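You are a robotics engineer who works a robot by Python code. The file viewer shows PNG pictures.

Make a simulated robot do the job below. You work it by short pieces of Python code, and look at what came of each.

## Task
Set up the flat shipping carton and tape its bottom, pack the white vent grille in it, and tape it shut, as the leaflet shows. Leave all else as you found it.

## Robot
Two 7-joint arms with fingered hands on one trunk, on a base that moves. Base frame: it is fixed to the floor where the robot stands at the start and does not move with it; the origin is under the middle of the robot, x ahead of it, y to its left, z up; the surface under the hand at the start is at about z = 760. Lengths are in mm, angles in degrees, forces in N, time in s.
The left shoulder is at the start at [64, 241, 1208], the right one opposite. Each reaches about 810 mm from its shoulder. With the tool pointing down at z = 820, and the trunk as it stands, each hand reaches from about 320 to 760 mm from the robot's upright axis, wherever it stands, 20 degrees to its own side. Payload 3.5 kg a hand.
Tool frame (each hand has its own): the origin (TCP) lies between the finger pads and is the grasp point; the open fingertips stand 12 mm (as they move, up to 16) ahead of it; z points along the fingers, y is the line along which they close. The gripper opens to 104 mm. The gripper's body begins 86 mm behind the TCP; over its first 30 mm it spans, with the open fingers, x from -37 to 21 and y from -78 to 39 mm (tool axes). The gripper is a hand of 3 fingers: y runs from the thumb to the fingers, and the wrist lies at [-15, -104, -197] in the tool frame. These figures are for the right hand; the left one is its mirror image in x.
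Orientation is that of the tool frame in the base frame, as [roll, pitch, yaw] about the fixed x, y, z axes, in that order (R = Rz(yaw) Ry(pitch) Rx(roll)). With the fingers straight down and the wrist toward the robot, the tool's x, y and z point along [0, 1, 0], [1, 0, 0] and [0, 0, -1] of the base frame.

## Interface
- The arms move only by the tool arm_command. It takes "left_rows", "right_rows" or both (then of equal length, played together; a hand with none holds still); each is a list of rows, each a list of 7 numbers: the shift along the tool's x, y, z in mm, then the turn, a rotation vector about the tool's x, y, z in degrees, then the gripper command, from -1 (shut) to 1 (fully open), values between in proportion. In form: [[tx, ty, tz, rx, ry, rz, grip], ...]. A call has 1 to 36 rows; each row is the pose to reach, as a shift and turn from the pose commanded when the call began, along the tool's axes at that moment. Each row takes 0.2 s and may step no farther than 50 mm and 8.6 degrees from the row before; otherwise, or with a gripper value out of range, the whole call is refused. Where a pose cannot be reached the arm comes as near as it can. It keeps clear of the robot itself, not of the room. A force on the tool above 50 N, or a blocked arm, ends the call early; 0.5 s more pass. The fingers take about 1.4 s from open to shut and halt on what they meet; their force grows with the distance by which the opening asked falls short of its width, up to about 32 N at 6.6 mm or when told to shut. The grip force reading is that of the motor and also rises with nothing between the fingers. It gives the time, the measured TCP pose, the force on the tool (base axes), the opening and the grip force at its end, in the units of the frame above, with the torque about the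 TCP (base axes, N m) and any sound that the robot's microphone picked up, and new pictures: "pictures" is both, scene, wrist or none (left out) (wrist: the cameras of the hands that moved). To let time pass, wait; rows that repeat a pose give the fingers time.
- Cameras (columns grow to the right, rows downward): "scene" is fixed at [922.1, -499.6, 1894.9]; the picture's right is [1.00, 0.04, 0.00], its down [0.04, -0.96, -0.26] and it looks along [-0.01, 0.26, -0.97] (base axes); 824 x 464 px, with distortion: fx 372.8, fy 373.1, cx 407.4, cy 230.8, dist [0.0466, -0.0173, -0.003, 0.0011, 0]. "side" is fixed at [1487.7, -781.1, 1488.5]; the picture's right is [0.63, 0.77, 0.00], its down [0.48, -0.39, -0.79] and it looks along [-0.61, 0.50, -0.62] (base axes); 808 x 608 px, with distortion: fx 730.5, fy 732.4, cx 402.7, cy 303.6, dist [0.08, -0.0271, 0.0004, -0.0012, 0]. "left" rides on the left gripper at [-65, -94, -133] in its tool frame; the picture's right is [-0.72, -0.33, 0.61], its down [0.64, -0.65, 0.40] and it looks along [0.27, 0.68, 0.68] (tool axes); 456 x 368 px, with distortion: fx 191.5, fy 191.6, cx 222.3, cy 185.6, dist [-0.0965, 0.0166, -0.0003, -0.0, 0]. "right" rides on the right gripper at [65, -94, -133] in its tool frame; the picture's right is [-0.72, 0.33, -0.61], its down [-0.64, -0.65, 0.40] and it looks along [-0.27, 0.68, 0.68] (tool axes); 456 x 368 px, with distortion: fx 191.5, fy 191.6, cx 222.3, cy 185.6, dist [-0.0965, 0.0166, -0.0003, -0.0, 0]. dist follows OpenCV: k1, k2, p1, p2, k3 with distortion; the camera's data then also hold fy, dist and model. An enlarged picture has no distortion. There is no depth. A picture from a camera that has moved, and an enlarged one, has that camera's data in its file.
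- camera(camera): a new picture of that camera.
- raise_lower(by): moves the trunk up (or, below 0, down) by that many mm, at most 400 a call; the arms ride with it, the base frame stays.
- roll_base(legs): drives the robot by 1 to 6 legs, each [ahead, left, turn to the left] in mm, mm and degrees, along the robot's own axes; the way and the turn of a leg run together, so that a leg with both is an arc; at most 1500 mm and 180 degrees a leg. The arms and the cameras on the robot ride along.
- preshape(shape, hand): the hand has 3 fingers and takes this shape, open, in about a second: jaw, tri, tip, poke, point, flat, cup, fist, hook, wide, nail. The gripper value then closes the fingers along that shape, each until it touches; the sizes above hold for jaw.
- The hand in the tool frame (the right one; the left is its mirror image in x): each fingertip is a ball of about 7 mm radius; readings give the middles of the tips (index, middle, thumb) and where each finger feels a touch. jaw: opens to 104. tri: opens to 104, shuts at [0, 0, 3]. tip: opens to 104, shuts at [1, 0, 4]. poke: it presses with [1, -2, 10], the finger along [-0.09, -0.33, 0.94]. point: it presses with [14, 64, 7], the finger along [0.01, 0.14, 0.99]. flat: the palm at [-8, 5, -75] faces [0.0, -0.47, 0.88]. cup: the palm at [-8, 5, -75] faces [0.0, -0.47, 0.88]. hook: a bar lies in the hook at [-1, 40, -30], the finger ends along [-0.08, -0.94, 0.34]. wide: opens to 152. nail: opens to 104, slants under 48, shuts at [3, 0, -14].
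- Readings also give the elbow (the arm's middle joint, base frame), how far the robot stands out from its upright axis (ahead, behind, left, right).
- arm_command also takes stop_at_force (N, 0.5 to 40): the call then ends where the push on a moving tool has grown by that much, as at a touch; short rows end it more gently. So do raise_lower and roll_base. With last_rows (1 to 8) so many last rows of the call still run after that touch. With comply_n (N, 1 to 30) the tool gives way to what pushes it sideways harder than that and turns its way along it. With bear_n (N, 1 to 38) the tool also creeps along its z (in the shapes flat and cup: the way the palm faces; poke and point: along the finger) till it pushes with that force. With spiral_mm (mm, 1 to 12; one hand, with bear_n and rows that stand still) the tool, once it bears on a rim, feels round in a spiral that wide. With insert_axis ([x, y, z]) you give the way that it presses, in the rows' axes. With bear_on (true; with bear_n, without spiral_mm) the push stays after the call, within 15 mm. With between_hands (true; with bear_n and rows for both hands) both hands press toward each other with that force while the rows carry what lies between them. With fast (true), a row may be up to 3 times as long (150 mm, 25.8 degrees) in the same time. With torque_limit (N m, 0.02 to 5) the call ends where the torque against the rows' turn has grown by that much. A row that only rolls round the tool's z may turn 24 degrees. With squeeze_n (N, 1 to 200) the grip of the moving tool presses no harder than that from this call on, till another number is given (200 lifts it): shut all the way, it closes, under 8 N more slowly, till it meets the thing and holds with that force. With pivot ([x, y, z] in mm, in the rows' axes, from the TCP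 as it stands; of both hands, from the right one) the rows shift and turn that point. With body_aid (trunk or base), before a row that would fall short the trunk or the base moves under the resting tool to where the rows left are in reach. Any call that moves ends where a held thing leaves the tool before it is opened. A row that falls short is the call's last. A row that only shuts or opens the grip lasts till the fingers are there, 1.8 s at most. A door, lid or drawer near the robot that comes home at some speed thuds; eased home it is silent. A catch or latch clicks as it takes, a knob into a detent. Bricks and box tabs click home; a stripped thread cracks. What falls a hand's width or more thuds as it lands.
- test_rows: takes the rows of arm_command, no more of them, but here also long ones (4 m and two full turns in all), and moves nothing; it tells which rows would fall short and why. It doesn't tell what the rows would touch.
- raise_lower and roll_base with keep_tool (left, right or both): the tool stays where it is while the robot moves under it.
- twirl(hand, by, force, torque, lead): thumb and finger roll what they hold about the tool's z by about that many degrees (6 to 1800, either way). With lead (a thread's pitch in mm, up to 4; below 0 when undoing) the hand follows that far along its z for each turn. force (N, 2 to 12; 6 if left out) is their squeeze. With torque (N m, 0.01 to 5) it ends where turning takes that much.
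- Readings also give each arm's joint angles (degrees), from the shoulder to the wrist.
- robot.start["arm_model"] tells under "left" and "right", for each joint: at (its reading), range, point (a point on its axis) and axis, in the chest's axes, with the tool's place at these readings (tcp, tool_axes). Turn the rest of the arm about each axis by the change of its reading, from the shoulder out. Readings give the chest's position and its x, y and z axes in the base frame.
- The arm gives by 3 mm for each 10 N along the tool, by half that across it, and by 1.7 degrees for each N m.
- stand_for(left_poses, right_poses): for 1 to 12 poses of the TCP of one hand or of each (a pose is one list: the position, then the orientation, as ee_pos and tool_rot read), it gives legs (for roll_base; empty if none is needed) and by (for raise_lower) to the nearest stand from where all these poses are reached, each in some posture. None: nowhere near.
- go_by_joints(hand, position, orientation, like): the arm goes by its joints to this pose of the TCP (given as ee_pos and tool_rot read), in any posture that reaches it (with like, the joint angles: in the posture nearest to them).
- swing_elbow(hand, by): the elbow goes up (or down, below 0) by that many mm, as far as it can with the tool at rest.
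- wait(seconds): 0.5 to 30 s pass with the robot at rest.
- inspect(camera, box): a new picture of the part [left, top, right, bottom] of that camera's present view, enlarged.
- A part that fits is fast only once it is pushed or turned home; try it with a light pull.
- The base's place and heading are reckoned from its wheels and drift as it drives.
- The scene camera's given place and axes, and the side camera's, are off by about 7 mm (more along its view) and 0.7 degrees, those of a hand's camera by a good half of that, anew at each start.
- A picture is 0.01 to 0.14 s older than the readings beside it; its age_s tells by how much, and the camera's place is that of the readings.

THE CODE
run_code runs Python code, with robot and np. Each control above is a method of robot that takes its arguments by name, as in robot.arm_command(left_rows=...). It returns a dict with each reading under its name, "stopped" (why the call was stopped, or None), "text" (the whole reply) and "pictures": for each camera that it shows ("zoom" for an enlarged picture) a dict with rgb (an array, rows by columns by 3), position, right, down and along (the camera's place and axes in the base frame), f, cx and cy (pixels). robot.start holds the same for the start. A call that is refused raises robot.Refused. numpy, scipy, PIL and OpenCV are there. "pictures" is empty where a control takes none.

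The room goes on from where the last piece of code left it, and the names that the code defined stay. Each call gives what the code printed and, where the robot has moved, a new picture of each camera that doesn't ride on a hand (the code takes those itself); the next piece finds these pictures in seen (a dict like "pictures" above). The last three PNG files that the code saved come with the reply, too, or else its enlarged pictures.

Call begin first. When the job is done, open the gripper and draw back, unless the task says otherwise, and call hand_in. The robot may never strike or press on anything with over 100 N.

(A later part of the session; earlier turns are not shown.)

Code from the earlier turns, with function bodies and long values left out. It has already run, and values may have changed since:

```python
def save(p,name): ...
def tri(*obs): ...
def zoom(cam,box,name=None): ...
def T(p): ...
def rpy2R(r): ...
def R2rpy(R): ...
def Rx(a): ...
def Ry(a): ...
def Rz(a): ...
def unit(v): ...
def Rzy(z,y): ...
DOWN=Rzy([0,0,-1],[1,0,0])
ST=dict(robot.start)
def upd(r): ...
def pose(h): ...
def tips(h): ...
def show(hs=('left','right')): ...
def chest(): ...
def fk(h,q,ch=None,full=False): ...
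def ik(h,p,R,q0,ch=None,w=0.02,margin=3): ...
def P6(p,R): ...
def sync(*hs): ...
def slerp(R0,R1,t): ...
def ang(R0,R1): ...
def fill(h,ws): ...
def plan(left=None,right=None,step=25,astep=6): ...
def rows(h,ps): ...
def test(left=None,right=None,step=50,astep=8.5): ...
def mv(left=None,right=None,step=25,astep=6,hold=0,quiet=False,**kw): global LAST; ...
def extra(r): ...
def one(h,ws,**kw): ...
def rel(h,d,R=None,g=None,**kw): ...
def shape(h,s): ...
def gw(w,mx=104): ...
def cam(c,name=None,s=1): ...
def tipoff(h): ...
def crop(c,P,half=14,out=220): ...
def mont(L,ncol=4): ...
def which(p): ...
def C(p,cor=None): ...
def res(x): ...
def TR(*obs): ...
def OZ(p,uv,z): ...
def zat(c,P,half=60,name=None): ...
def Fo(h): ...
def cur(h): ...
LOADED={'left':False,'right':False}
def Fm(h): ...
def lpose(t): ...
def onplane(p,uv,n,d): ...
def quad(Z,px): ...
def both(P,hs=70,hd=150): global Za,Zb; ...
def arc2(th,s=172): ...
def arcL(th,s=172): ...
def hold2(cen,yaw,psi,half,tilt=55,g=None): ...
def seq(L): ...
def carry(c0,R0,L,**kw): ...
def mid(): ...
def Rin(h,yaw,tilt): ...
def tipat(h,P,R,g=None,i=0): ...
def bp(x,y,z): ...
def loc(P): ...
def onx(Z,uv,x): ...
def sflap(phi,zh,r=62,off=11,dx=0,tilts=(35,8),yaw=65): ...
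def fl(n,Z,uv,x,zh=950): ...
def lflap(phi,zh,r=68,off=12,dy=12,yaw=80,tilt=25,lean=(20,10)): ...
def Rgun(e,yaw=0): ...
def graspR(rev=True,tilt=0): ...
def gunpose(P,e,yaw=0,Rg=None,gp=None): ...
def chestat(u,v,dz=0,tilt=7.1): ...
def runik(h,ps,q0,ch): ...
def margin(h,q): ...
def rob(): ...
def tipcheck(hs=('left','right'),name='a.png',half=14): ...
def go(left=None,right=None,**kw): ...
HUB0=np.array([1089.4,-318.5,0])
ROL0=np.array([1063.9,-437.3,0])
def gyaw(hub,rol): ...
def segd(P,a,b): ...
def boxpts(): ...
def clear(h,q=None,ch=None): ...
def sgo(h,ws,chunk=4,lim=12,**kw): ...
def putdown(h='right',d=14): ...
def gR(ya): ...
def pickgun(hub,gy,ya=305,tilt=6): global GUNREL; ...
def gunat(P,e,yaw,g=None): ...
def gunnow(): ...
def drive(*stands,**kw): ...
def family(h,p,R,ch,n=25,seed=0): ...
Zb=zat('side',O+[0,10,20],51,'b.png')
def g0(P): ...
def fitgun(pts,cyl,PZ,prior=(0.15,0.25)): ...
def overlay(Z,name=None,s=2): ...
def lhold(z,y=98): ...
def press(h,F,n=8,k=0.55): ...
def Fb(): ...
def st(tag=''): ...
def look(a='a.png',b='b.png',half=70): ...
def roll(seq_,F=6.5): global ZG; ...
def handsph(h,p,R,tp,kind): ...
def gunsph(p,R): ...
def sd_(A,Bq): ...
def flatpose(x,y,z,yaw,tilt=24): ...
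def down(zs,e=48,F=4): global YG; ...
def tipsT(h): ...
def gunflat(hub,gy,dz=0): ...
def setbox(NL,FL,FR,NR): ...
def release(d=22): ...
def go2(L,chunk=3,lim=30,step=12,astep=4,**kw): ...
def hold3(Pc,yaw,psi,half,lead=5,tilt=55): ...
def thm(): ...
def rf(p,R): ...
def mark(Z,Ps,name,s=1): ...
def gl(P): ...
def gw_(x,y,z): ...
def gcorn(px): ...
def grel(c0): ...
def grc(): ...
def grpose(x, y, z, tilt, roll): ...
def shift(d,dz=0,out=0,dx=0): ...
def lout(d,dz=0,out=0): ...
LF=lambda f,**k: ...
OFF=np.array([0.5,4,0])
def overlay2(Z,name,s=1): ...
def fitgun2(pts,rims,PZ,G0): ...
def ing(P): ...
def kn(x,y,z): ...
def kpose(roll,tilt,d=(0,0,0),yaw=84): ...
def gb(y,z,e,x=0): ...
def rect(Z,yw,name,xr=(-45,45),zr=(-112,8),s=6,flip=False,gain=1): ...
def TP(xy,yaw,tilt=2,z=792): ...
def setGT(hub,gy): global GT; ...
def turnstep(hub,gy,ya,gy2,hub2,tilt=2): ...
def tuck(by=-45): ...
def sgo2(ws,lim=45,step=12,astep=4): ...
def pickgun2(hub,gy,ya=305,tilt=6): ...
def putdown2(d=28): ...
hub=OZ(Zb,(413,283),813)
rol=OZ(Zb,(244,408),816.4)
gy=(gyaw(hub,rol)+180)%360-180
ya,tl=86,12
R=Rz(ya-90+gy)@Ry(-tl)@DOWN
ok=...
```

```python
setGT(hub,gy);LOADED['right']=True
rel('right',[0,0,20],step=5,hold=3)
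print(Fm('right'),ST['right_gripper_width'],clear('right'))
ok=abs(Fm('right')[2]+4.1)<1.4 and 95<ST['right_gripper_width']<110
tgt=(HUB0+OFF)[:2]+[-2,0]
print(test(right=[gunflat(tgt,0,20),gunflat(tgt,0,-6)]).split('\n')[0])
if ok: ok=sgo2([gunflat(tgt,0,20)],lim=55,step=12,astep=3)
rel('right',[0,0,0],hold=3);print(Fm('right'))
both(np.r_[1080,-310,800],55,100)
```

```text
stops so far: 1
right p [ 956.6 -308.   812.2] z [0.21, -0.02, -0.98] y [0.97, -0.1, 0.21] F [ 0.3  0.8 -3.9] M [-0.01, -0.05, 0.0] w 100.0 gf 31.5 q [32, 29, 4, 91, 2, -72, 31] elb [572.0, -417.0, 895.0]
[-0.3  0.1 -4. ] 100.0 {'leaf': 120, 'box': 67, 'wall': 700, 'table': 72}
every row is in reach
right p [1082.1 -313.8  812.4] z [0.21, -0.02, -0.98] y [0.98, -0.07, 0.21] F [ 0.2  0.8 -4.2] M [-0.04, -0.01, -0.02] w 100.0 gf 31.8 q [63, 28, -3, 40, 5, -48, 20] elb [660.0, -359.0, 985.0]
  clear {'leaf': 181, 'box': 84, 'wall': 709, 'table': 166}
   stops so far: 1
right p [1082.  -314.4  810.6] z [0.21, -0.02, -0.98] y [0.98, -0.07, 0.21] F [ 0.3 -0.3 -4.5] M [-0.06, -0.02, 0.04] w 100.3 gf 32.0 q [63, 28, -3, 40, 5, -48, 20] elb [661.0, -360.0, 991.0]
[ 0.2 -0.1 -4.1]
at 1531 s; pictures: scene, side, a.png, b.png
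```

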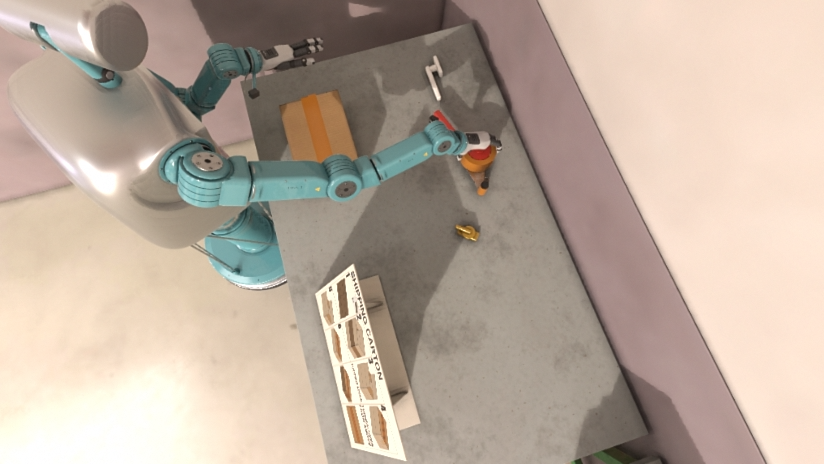

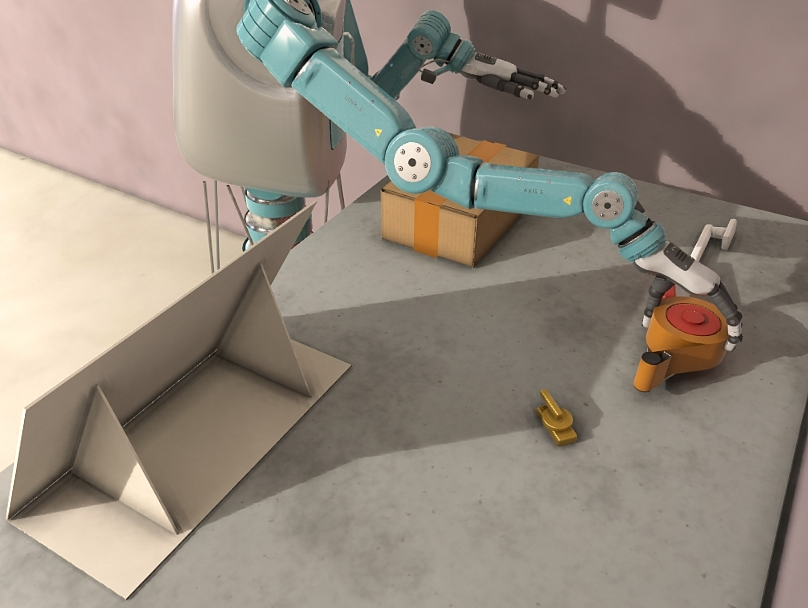

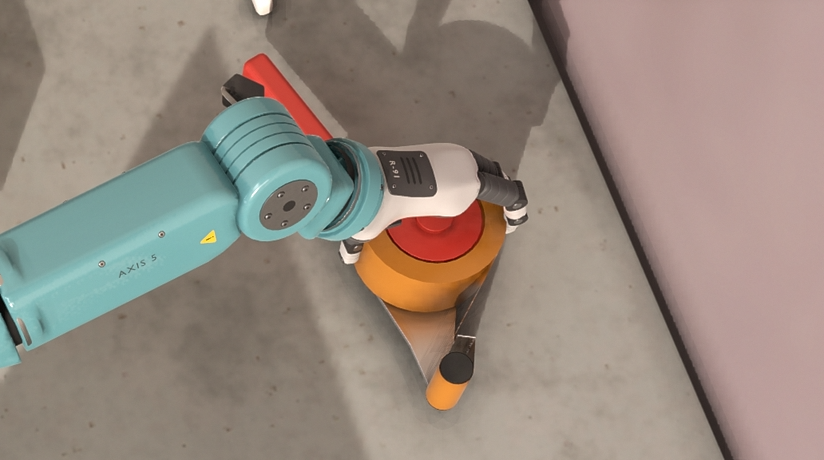

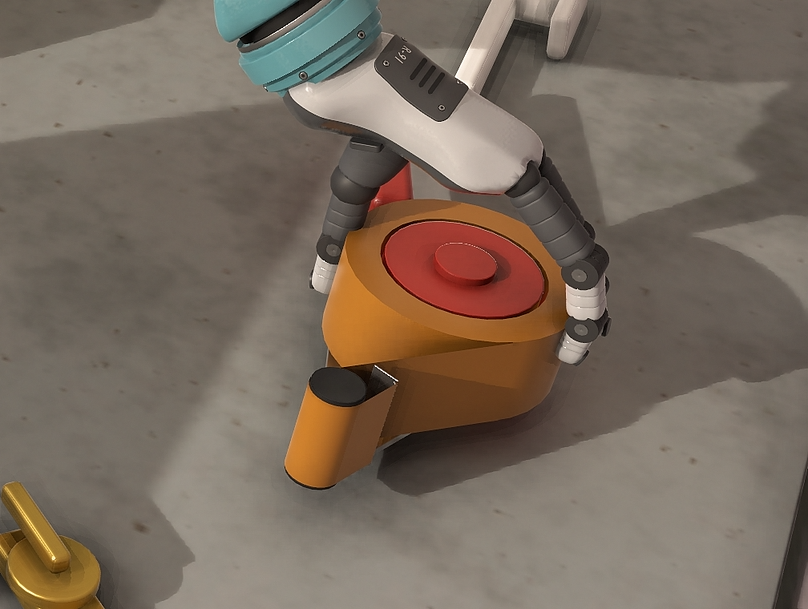

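```python
ok=putdown2(26)
if ok:
    p,R=pose('right');ok=sgo2([(p-90*R[:,2],R)],step=10,lim=55)
print(ok);both(np.r_[1080,-310,800],55,100)
```

```text
right p [1082.9 -313.1  793.4] z [0.21, -0.02, -0.98] y [0.98, -0.07, 0.21] F [ 0.   0.7 -0.7] M [0.03, -0.04, 0.0] w 100.3 gf 32.0 q [64, 27, -3, 35, 4, -43, 20] elb [663.0, -353.0, 989.0]
  STOPPED: stopped in row 17 (right hand): the force on the tool changed by as much as was asked; the commanded pose now lies on the row's line, as far along as the tool got
151.9 stops so far: 1
right p [1063.8 -312.6  880.2] z [0.21, -0.02, -0.98] y [0.98, -0.06, 0.21] F [-0.2 -0.3 -0.8] M [-0.03, 0.02, 0.04] w 151.9 gf 0.1 q [60, 30, -1, 59, 7, -64, 19] elb [654.0, -373.0, 980.0]
  clear {'leaf': 163, 'box': 88, 'wall': 710, 'table': 158}
True
at 1544 s; pictures: scene, side, a.png, b.png
```

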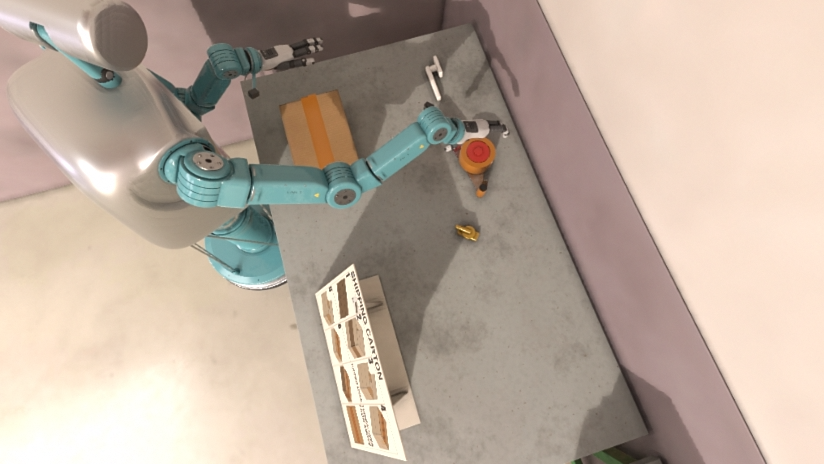

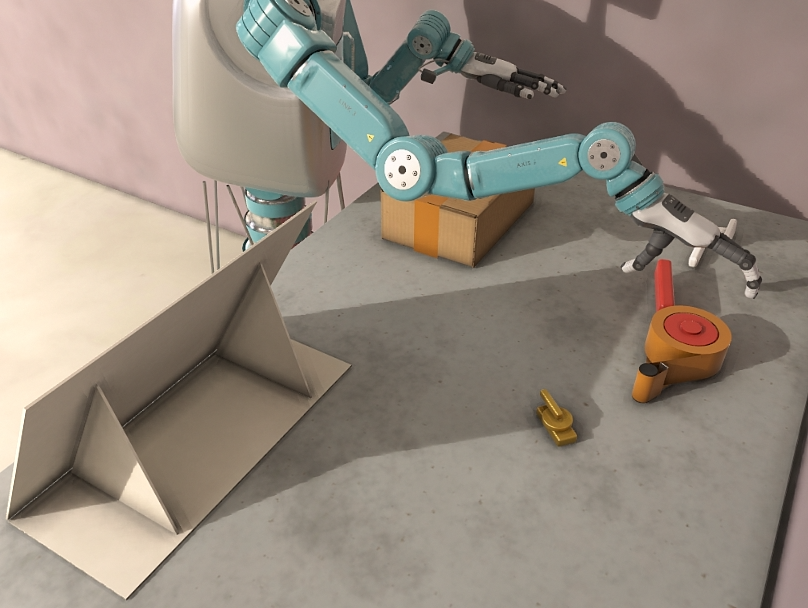

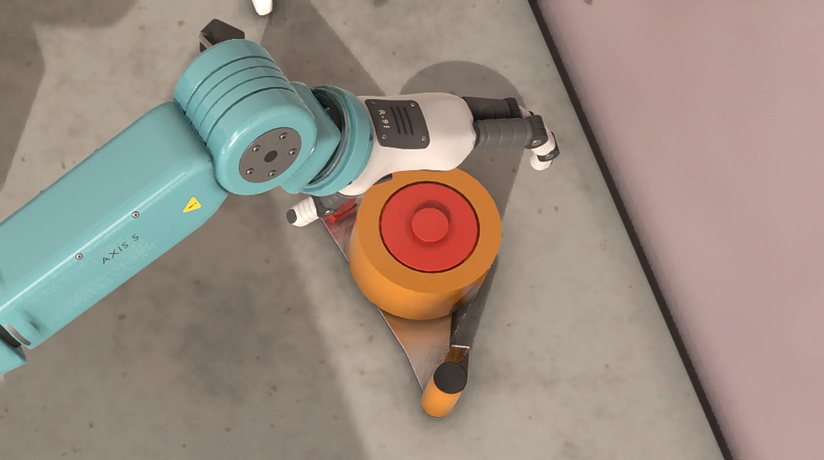

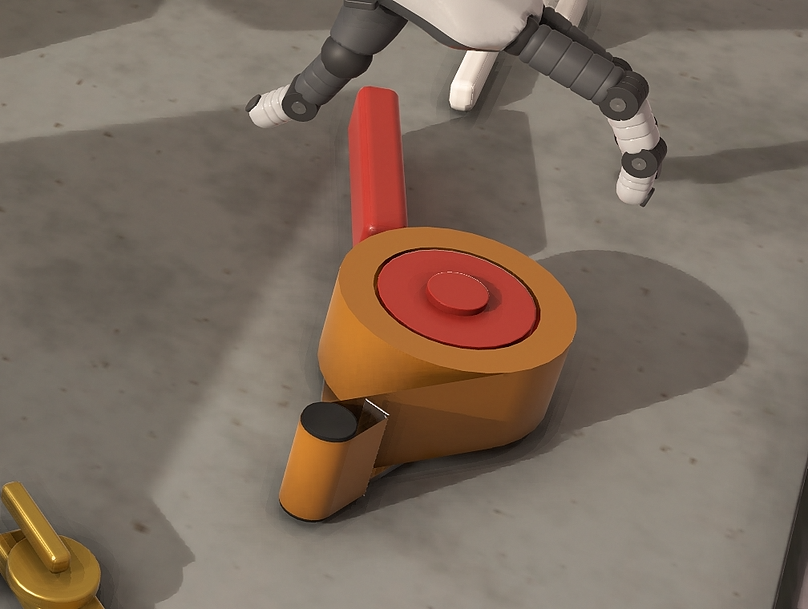

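```python
hub=OZ(Zb,(457,299),813);rol=OZ(Zb,(328,421),816.4);gy=(gyaw(hub,rol)+180)%360-180;print(hub,HUB0,rol,ROL0,gy)
p,R=pose('right');ok=sgo2([(p+[-30,10,50],R)],step=12,lim=55)
for k in range(3):
    r=upd(robot.raise_lower(by=50));sync();print(extra(r),r['stopped'],clear('left'),clear('right'),chest() if callable(chest) else '')
    show()
    if r['stopped'] or min(clear('right').values())<40 or min(clear('left').values())<40:break
```

```text
[1086.1 -319.   813. ] [1089.4 -318.5    0. ] [1059.2 -438.4  816.4] [1063.9 -437.3    0. ] -0.5930490806690614
right p [1034.7 -303.8  929.8] z [0.21, -0.01, -0.98] y [0.98, -0.05, 0.21] F [-0.4 -0.4  0.4] M [0.02, -0.05, 0.01] w 151.9 gf 0.2 q [58, 32, 0, 74, 8, -76, 20] elb [653.0, -383.0, 974.0]
  clear {'leaf': 155, 'box': 90, 'wall': 702, 'table': 154}
stops so far: 1 None {'leaf': 597, 'box': 181, 'wall': 219, 'table': 270} {'leaf': 165, 'box': 128, 'wall': 702, 'table': 210} (array([ 243.5, -156.3, 1182.4]), array([[ 0.9, -0.5,  0.1],
       [ 0.5,  0.9,  0.1],
       [-0.1,  0. ,  1. ]]))
left p [625.2  54.7 939.5] z [0.39, 0.12, -0.91] y [0.88, 0.26, 0.4] F [-0.3 -0.1  0.6] M [0.0, 0.0, -0.02] w 96.2 gf 0.0 q [36, 8, -52, 123, -13, -87, 41] elb [269.0, 161.0, 922.0]
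right p [1034.1 -303.7  980.3] z [0.2, -0.01, -0.98] y [0.98, -0.05, 0.2] F [-0.4 -0.4  0.7] M [-0.01, -0.01, -0.01] w 151.9 gf 0.0 q [59, 28, 2, 68, 4, -74, 17] elb [644.0, -375.0, 1033.0]
stops so far: 1 None {'leaf': 605, 'box': 214, 'wall': 308, 'table': 321} {'leaf': 184, 'box': 179, 'wall': 703, 'table': 271} (array([ 233. , -162.7, 1233.8]), array([[ 0.9, -0.5,  0.1],
       [ 0.5,  0.9,  0.1],
       [-0.1, -0. ,  1. ]]))
left p [623.6  56.8 990.4] z [0.38, 0.12, -0.92] y [0.88, 0.26, 0.4] F [ 0.4 -0.8 -1.1] M [-0.01, -0.02, -0.02] w 96.2 gf 0.0 q [22, -5, -38, 120, -19, -80, 21] elb [243.0, 70.0, 949.0]
right p [1034.4 -304.4 1029.8] z [0.21, -0.01, -0.98] y [0.98, -0.05, 0.21] F [-0.8  0.2 -0.8] M [0.01, 0.02, 0.0] w 151.9 gf 0.0 q [60, 25, 4, 62, 0, -71, 14] elb [636.0, -359.0, 1095.0]
stops so far: 1 None {'leaf': 615, 'box': 270, 'wall': 217, 'table': 370} {'leaf': 213, 'box': 236, 'wall': 702, 'table': 332} (array([ 220.6, -168.3, 1284.1]), array([[ 0.9, -0.5,  0.1],
       [ 0.5,  0.9,  0. ],
       [-0.1,  0. ,  1. ]]))
left p [ 624.    56.8 1039. ] z [0.38, 0.12, -0.91] y [0.88, 0.26, 0.4] F [ 0.7 -1.2 -0.1] M [0.01, -0.01, 0.01] w 96.2 gf 0.1 q [36, 10, -52, 118, -9, -84, 43] elb [257.0, 160.0, 1036.0]
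right p [1034.  -303.8 1079.5] z [0.21, -0.01, -0.98] y [0.98, -0.05, 0.21] F [ 0.5  0.2 -0.8] M [-0.03, -0.02, -0.02] w 151.9 gf 0.1 q [61, 23, 6, 57, -2, -68, 13] elb [632.0, -355.0, 1155.0]
at 1551 s; pictures: scene, side
```

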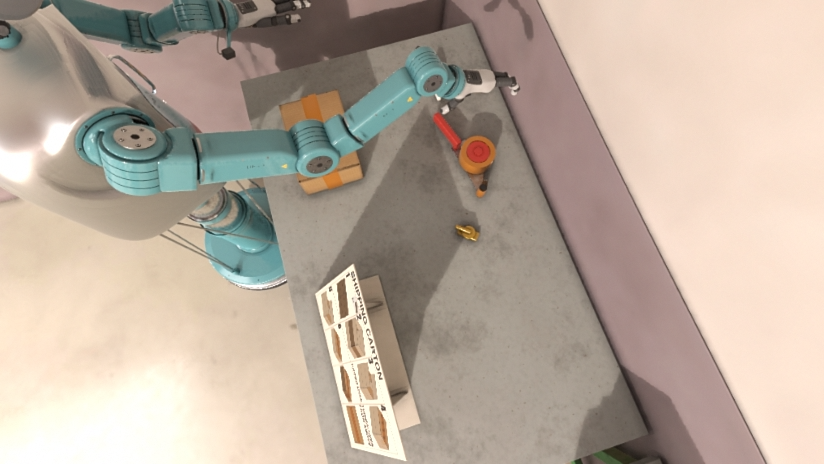

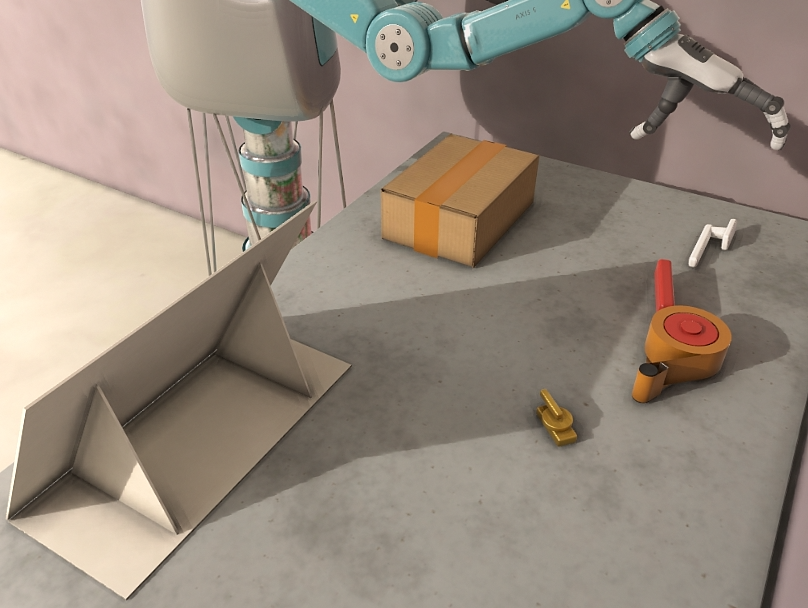

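```python
drive((40,-175,29.7))
p,R=pose('right')
ok=sgo2([(np.array([640,-250,1090.]),R)],step=20,lim=70)
show();print(clear('left'),clear('right'))
```

```text
stops so far: 1 (array([  39.7, -172. ]), 29.7)
left p [ 466.5   66.6 1040.7] z [0.39, 0.12, -0.91] y [0.88, 0.26, 0.41] F [ 0.5  0.3 -0.5] M [-0.01, 0.01, -0.02] w 96.2 gf 0.1 q [36, 10, -52, 118, -9, -84, 43] elb [98.0, 167.0, 1034.0]
right p [ 876.2 -293.8 1080.7] z [0.21, -0.01, -0.98] y [0.98, -0.05, 0.21] F [0.2 0.3 0.6] M [0.0, 0.0, -0.04] w 151.9 gf 0.2 q [61, 23, 6, 57, -2, -68, 13] elb [477.0, -344.0, 1153.0]
{'leaf': 682, 'box': 347, 'wall': 209, 'table': 999} {'leaf': 265, 'box': 239, 'wall': 693, 'table': 332}
right p [ 638.  -251.3 1090.5] z [0.21, -0.01, -0.98] y [0.98, -0.05, 0.21] F [ 0.4 -0.4  0.2] M [0.02, -0.02, -0.01] w 151.9 gf 0.1 q [29, 14, 4, 126, -10, -108, 20] elb [367.0, -352.0, 1030.0]
  clear {'leaf': 279, 'box': 183, 'wall': 651, 'table': 208}
left p [ 466.3   66.4 1040.6] z [0.39, 0.12, -0.91] y [0.88, 0.26, 0.41] F [ 0.6 -0.   0.1] M [-0.03, 0.0, 0.0] w 96.2 gf 0.0 q [36, 10, -52, 118, -9, -84, 43] elb [94.0, 170.0, 1033.0]
right p [ 638.  -251.3 1090.5] z [0.21, -0.01, -0.98] y [0.98, -0.05, 0.21] F [ 0.4 -0.4  0.2] M [0.02, -0.02, -0.01] w 151.9 gf 0.1 q [29, 14, 4, 126, -10, -108, 20] elb [367.0, -352.0, 1030.0]
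{'leaf': 682, 'box': 347, 'wall': 209, 'table': 999} {'leaf': 279, 'box': 183, 'wall': 651, 'table': 208}
at 1562 s; pictures: scene, side
```

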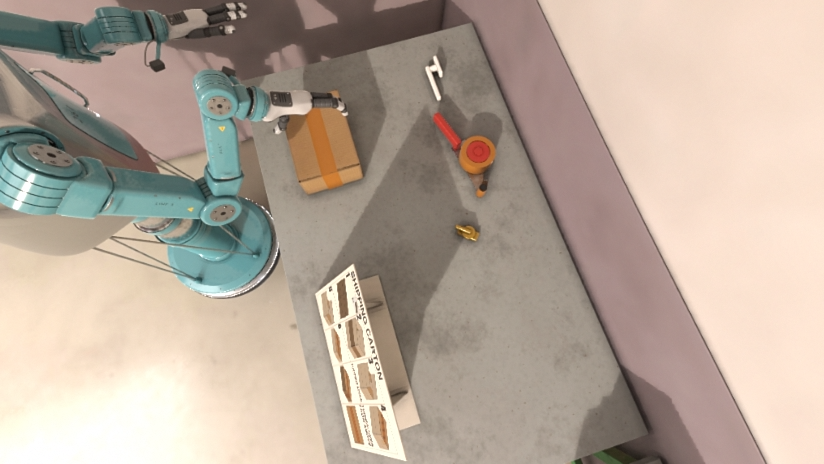

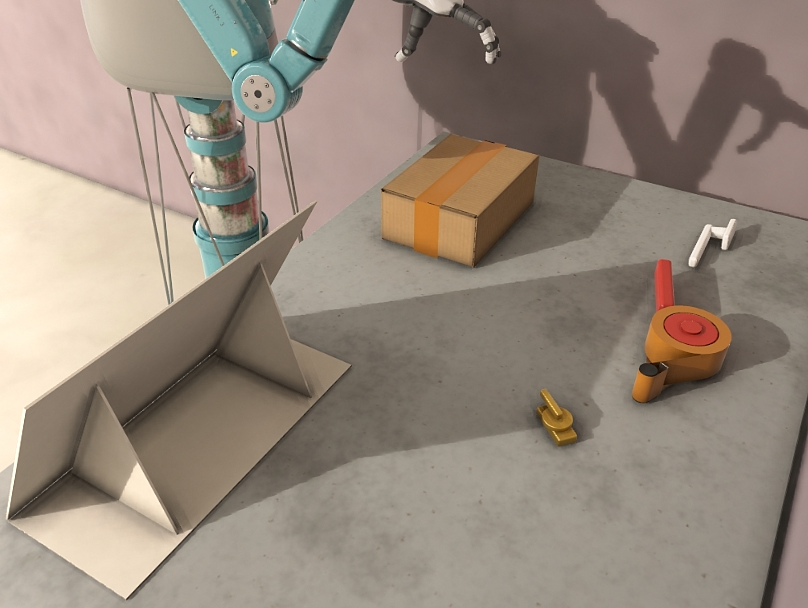

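```python
drive((-110,-175,29.7))
r=upd(robot.wait(seconds=10));print(extra(r))
a=robot.camera(camera='scene')['pictures']['scene']['rgb'];b=robot.camera(camera='side')['pictures']['side']['rgb']
s0=robot.start['pictures']
save(np.vstack([s0['scene']['rgb'],a]),'cmp.png')
Zb=zat('side',np.array([625,-150,820.]),80,'b.png')
Za=zoom('scene',[290,255,430,464],'a.png')
```

```text
stops so far: 1 (array([-109.7, -178.5]), 29.8)
left p [ 314.1   63.  1041.1] z [0.39, 0.12, -0.91] y [0.88, 0.26, 0.41] F [ 0.3 -1.  -0.1] M [-0.01, -0.01, 0.0] w 96.2 gf 0.0 q [36, 10, -52, 118, -9, -84, 43] elb [-53.0, 163.0, 1034.0]
right p [ 488.6 -254.  1088.2] z [0.21, -0.01, -0.98] y [0.98, -0.05, 0.21] F [ 0.1  0.1 -0.4] M [0.03, 0.01, 0.02] w 151.9 gf 0.0 q [29, 14, 4, 126, -10, -108, 20] elb [221.0, -355.0, 1031.0]
{'leaf': 754, 'box': 453, 'wall': 215, 'table': 999} {'leaf': 378, 'box': 302, 'wall': 655, 'table': 999}
stops so far: 1
at 1574 s; pictures: scene, side, cmp.png, b.png, a.png
```

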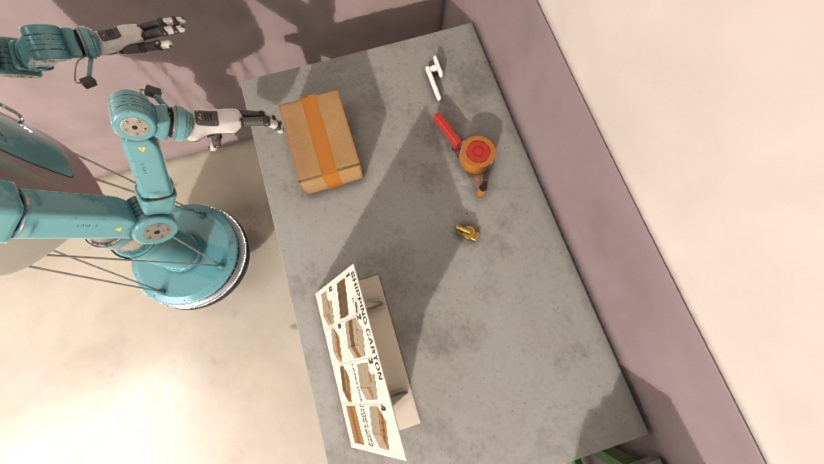

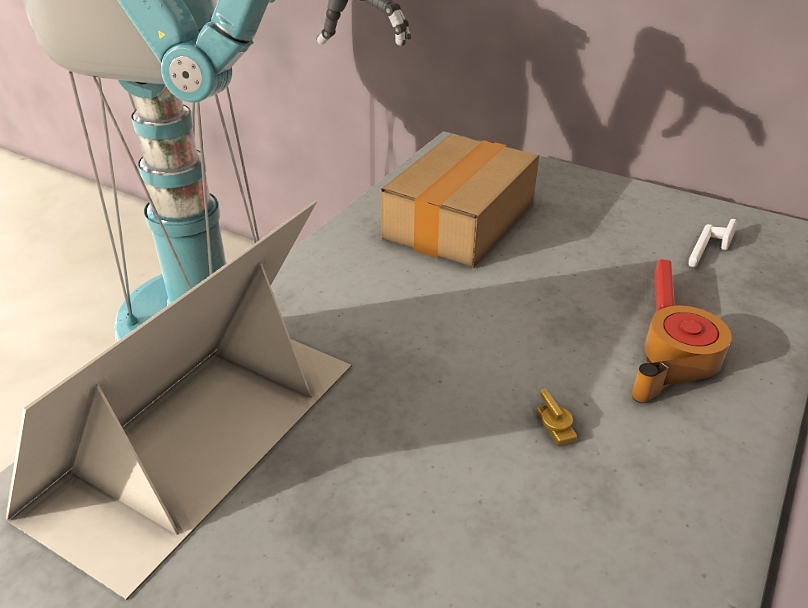

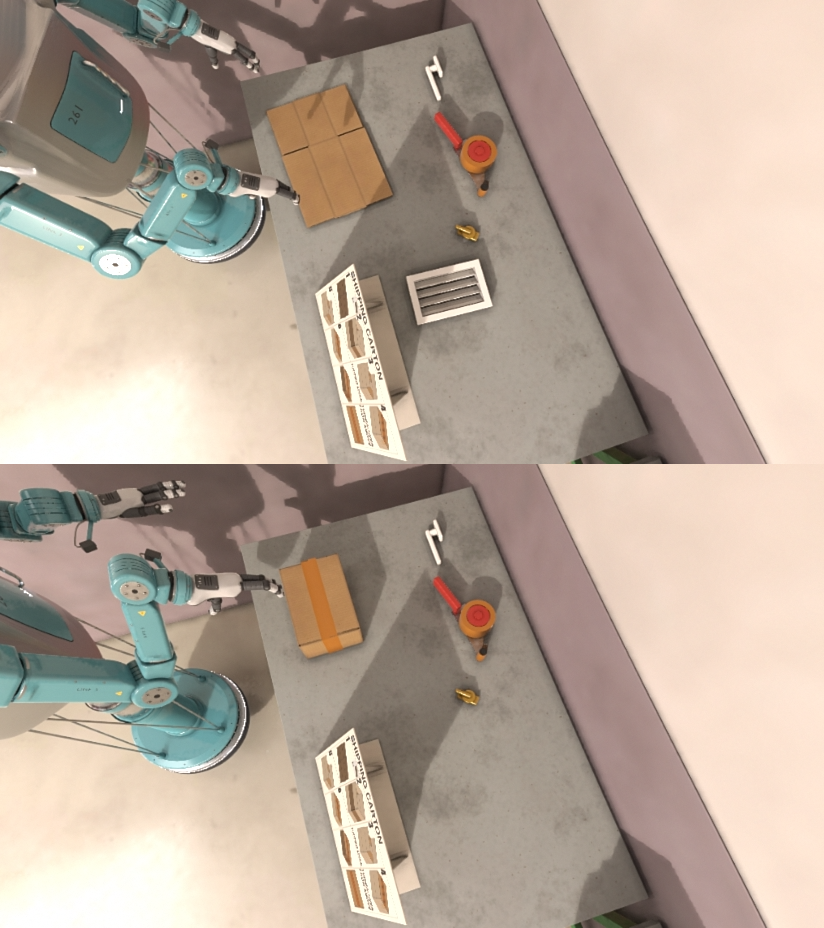

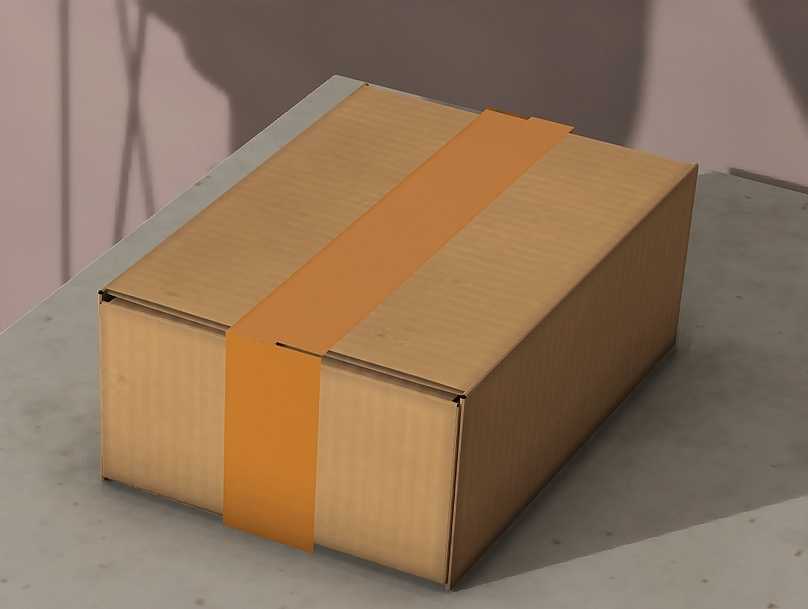

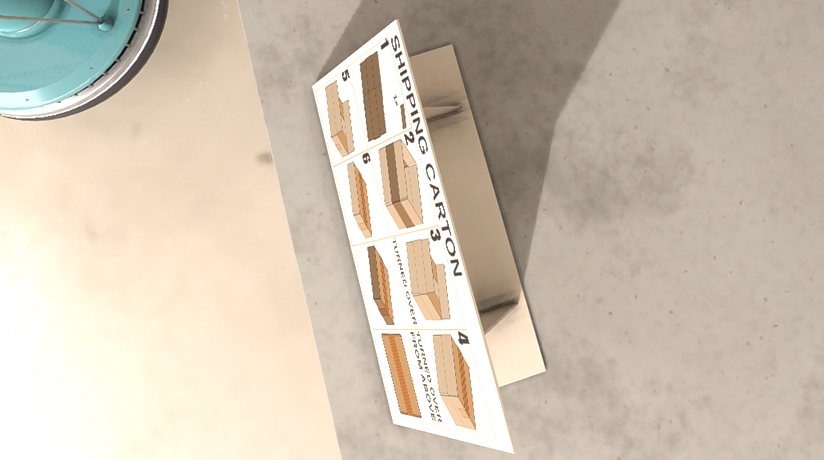

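Request:
hand_in()

```text
Handed in.
```

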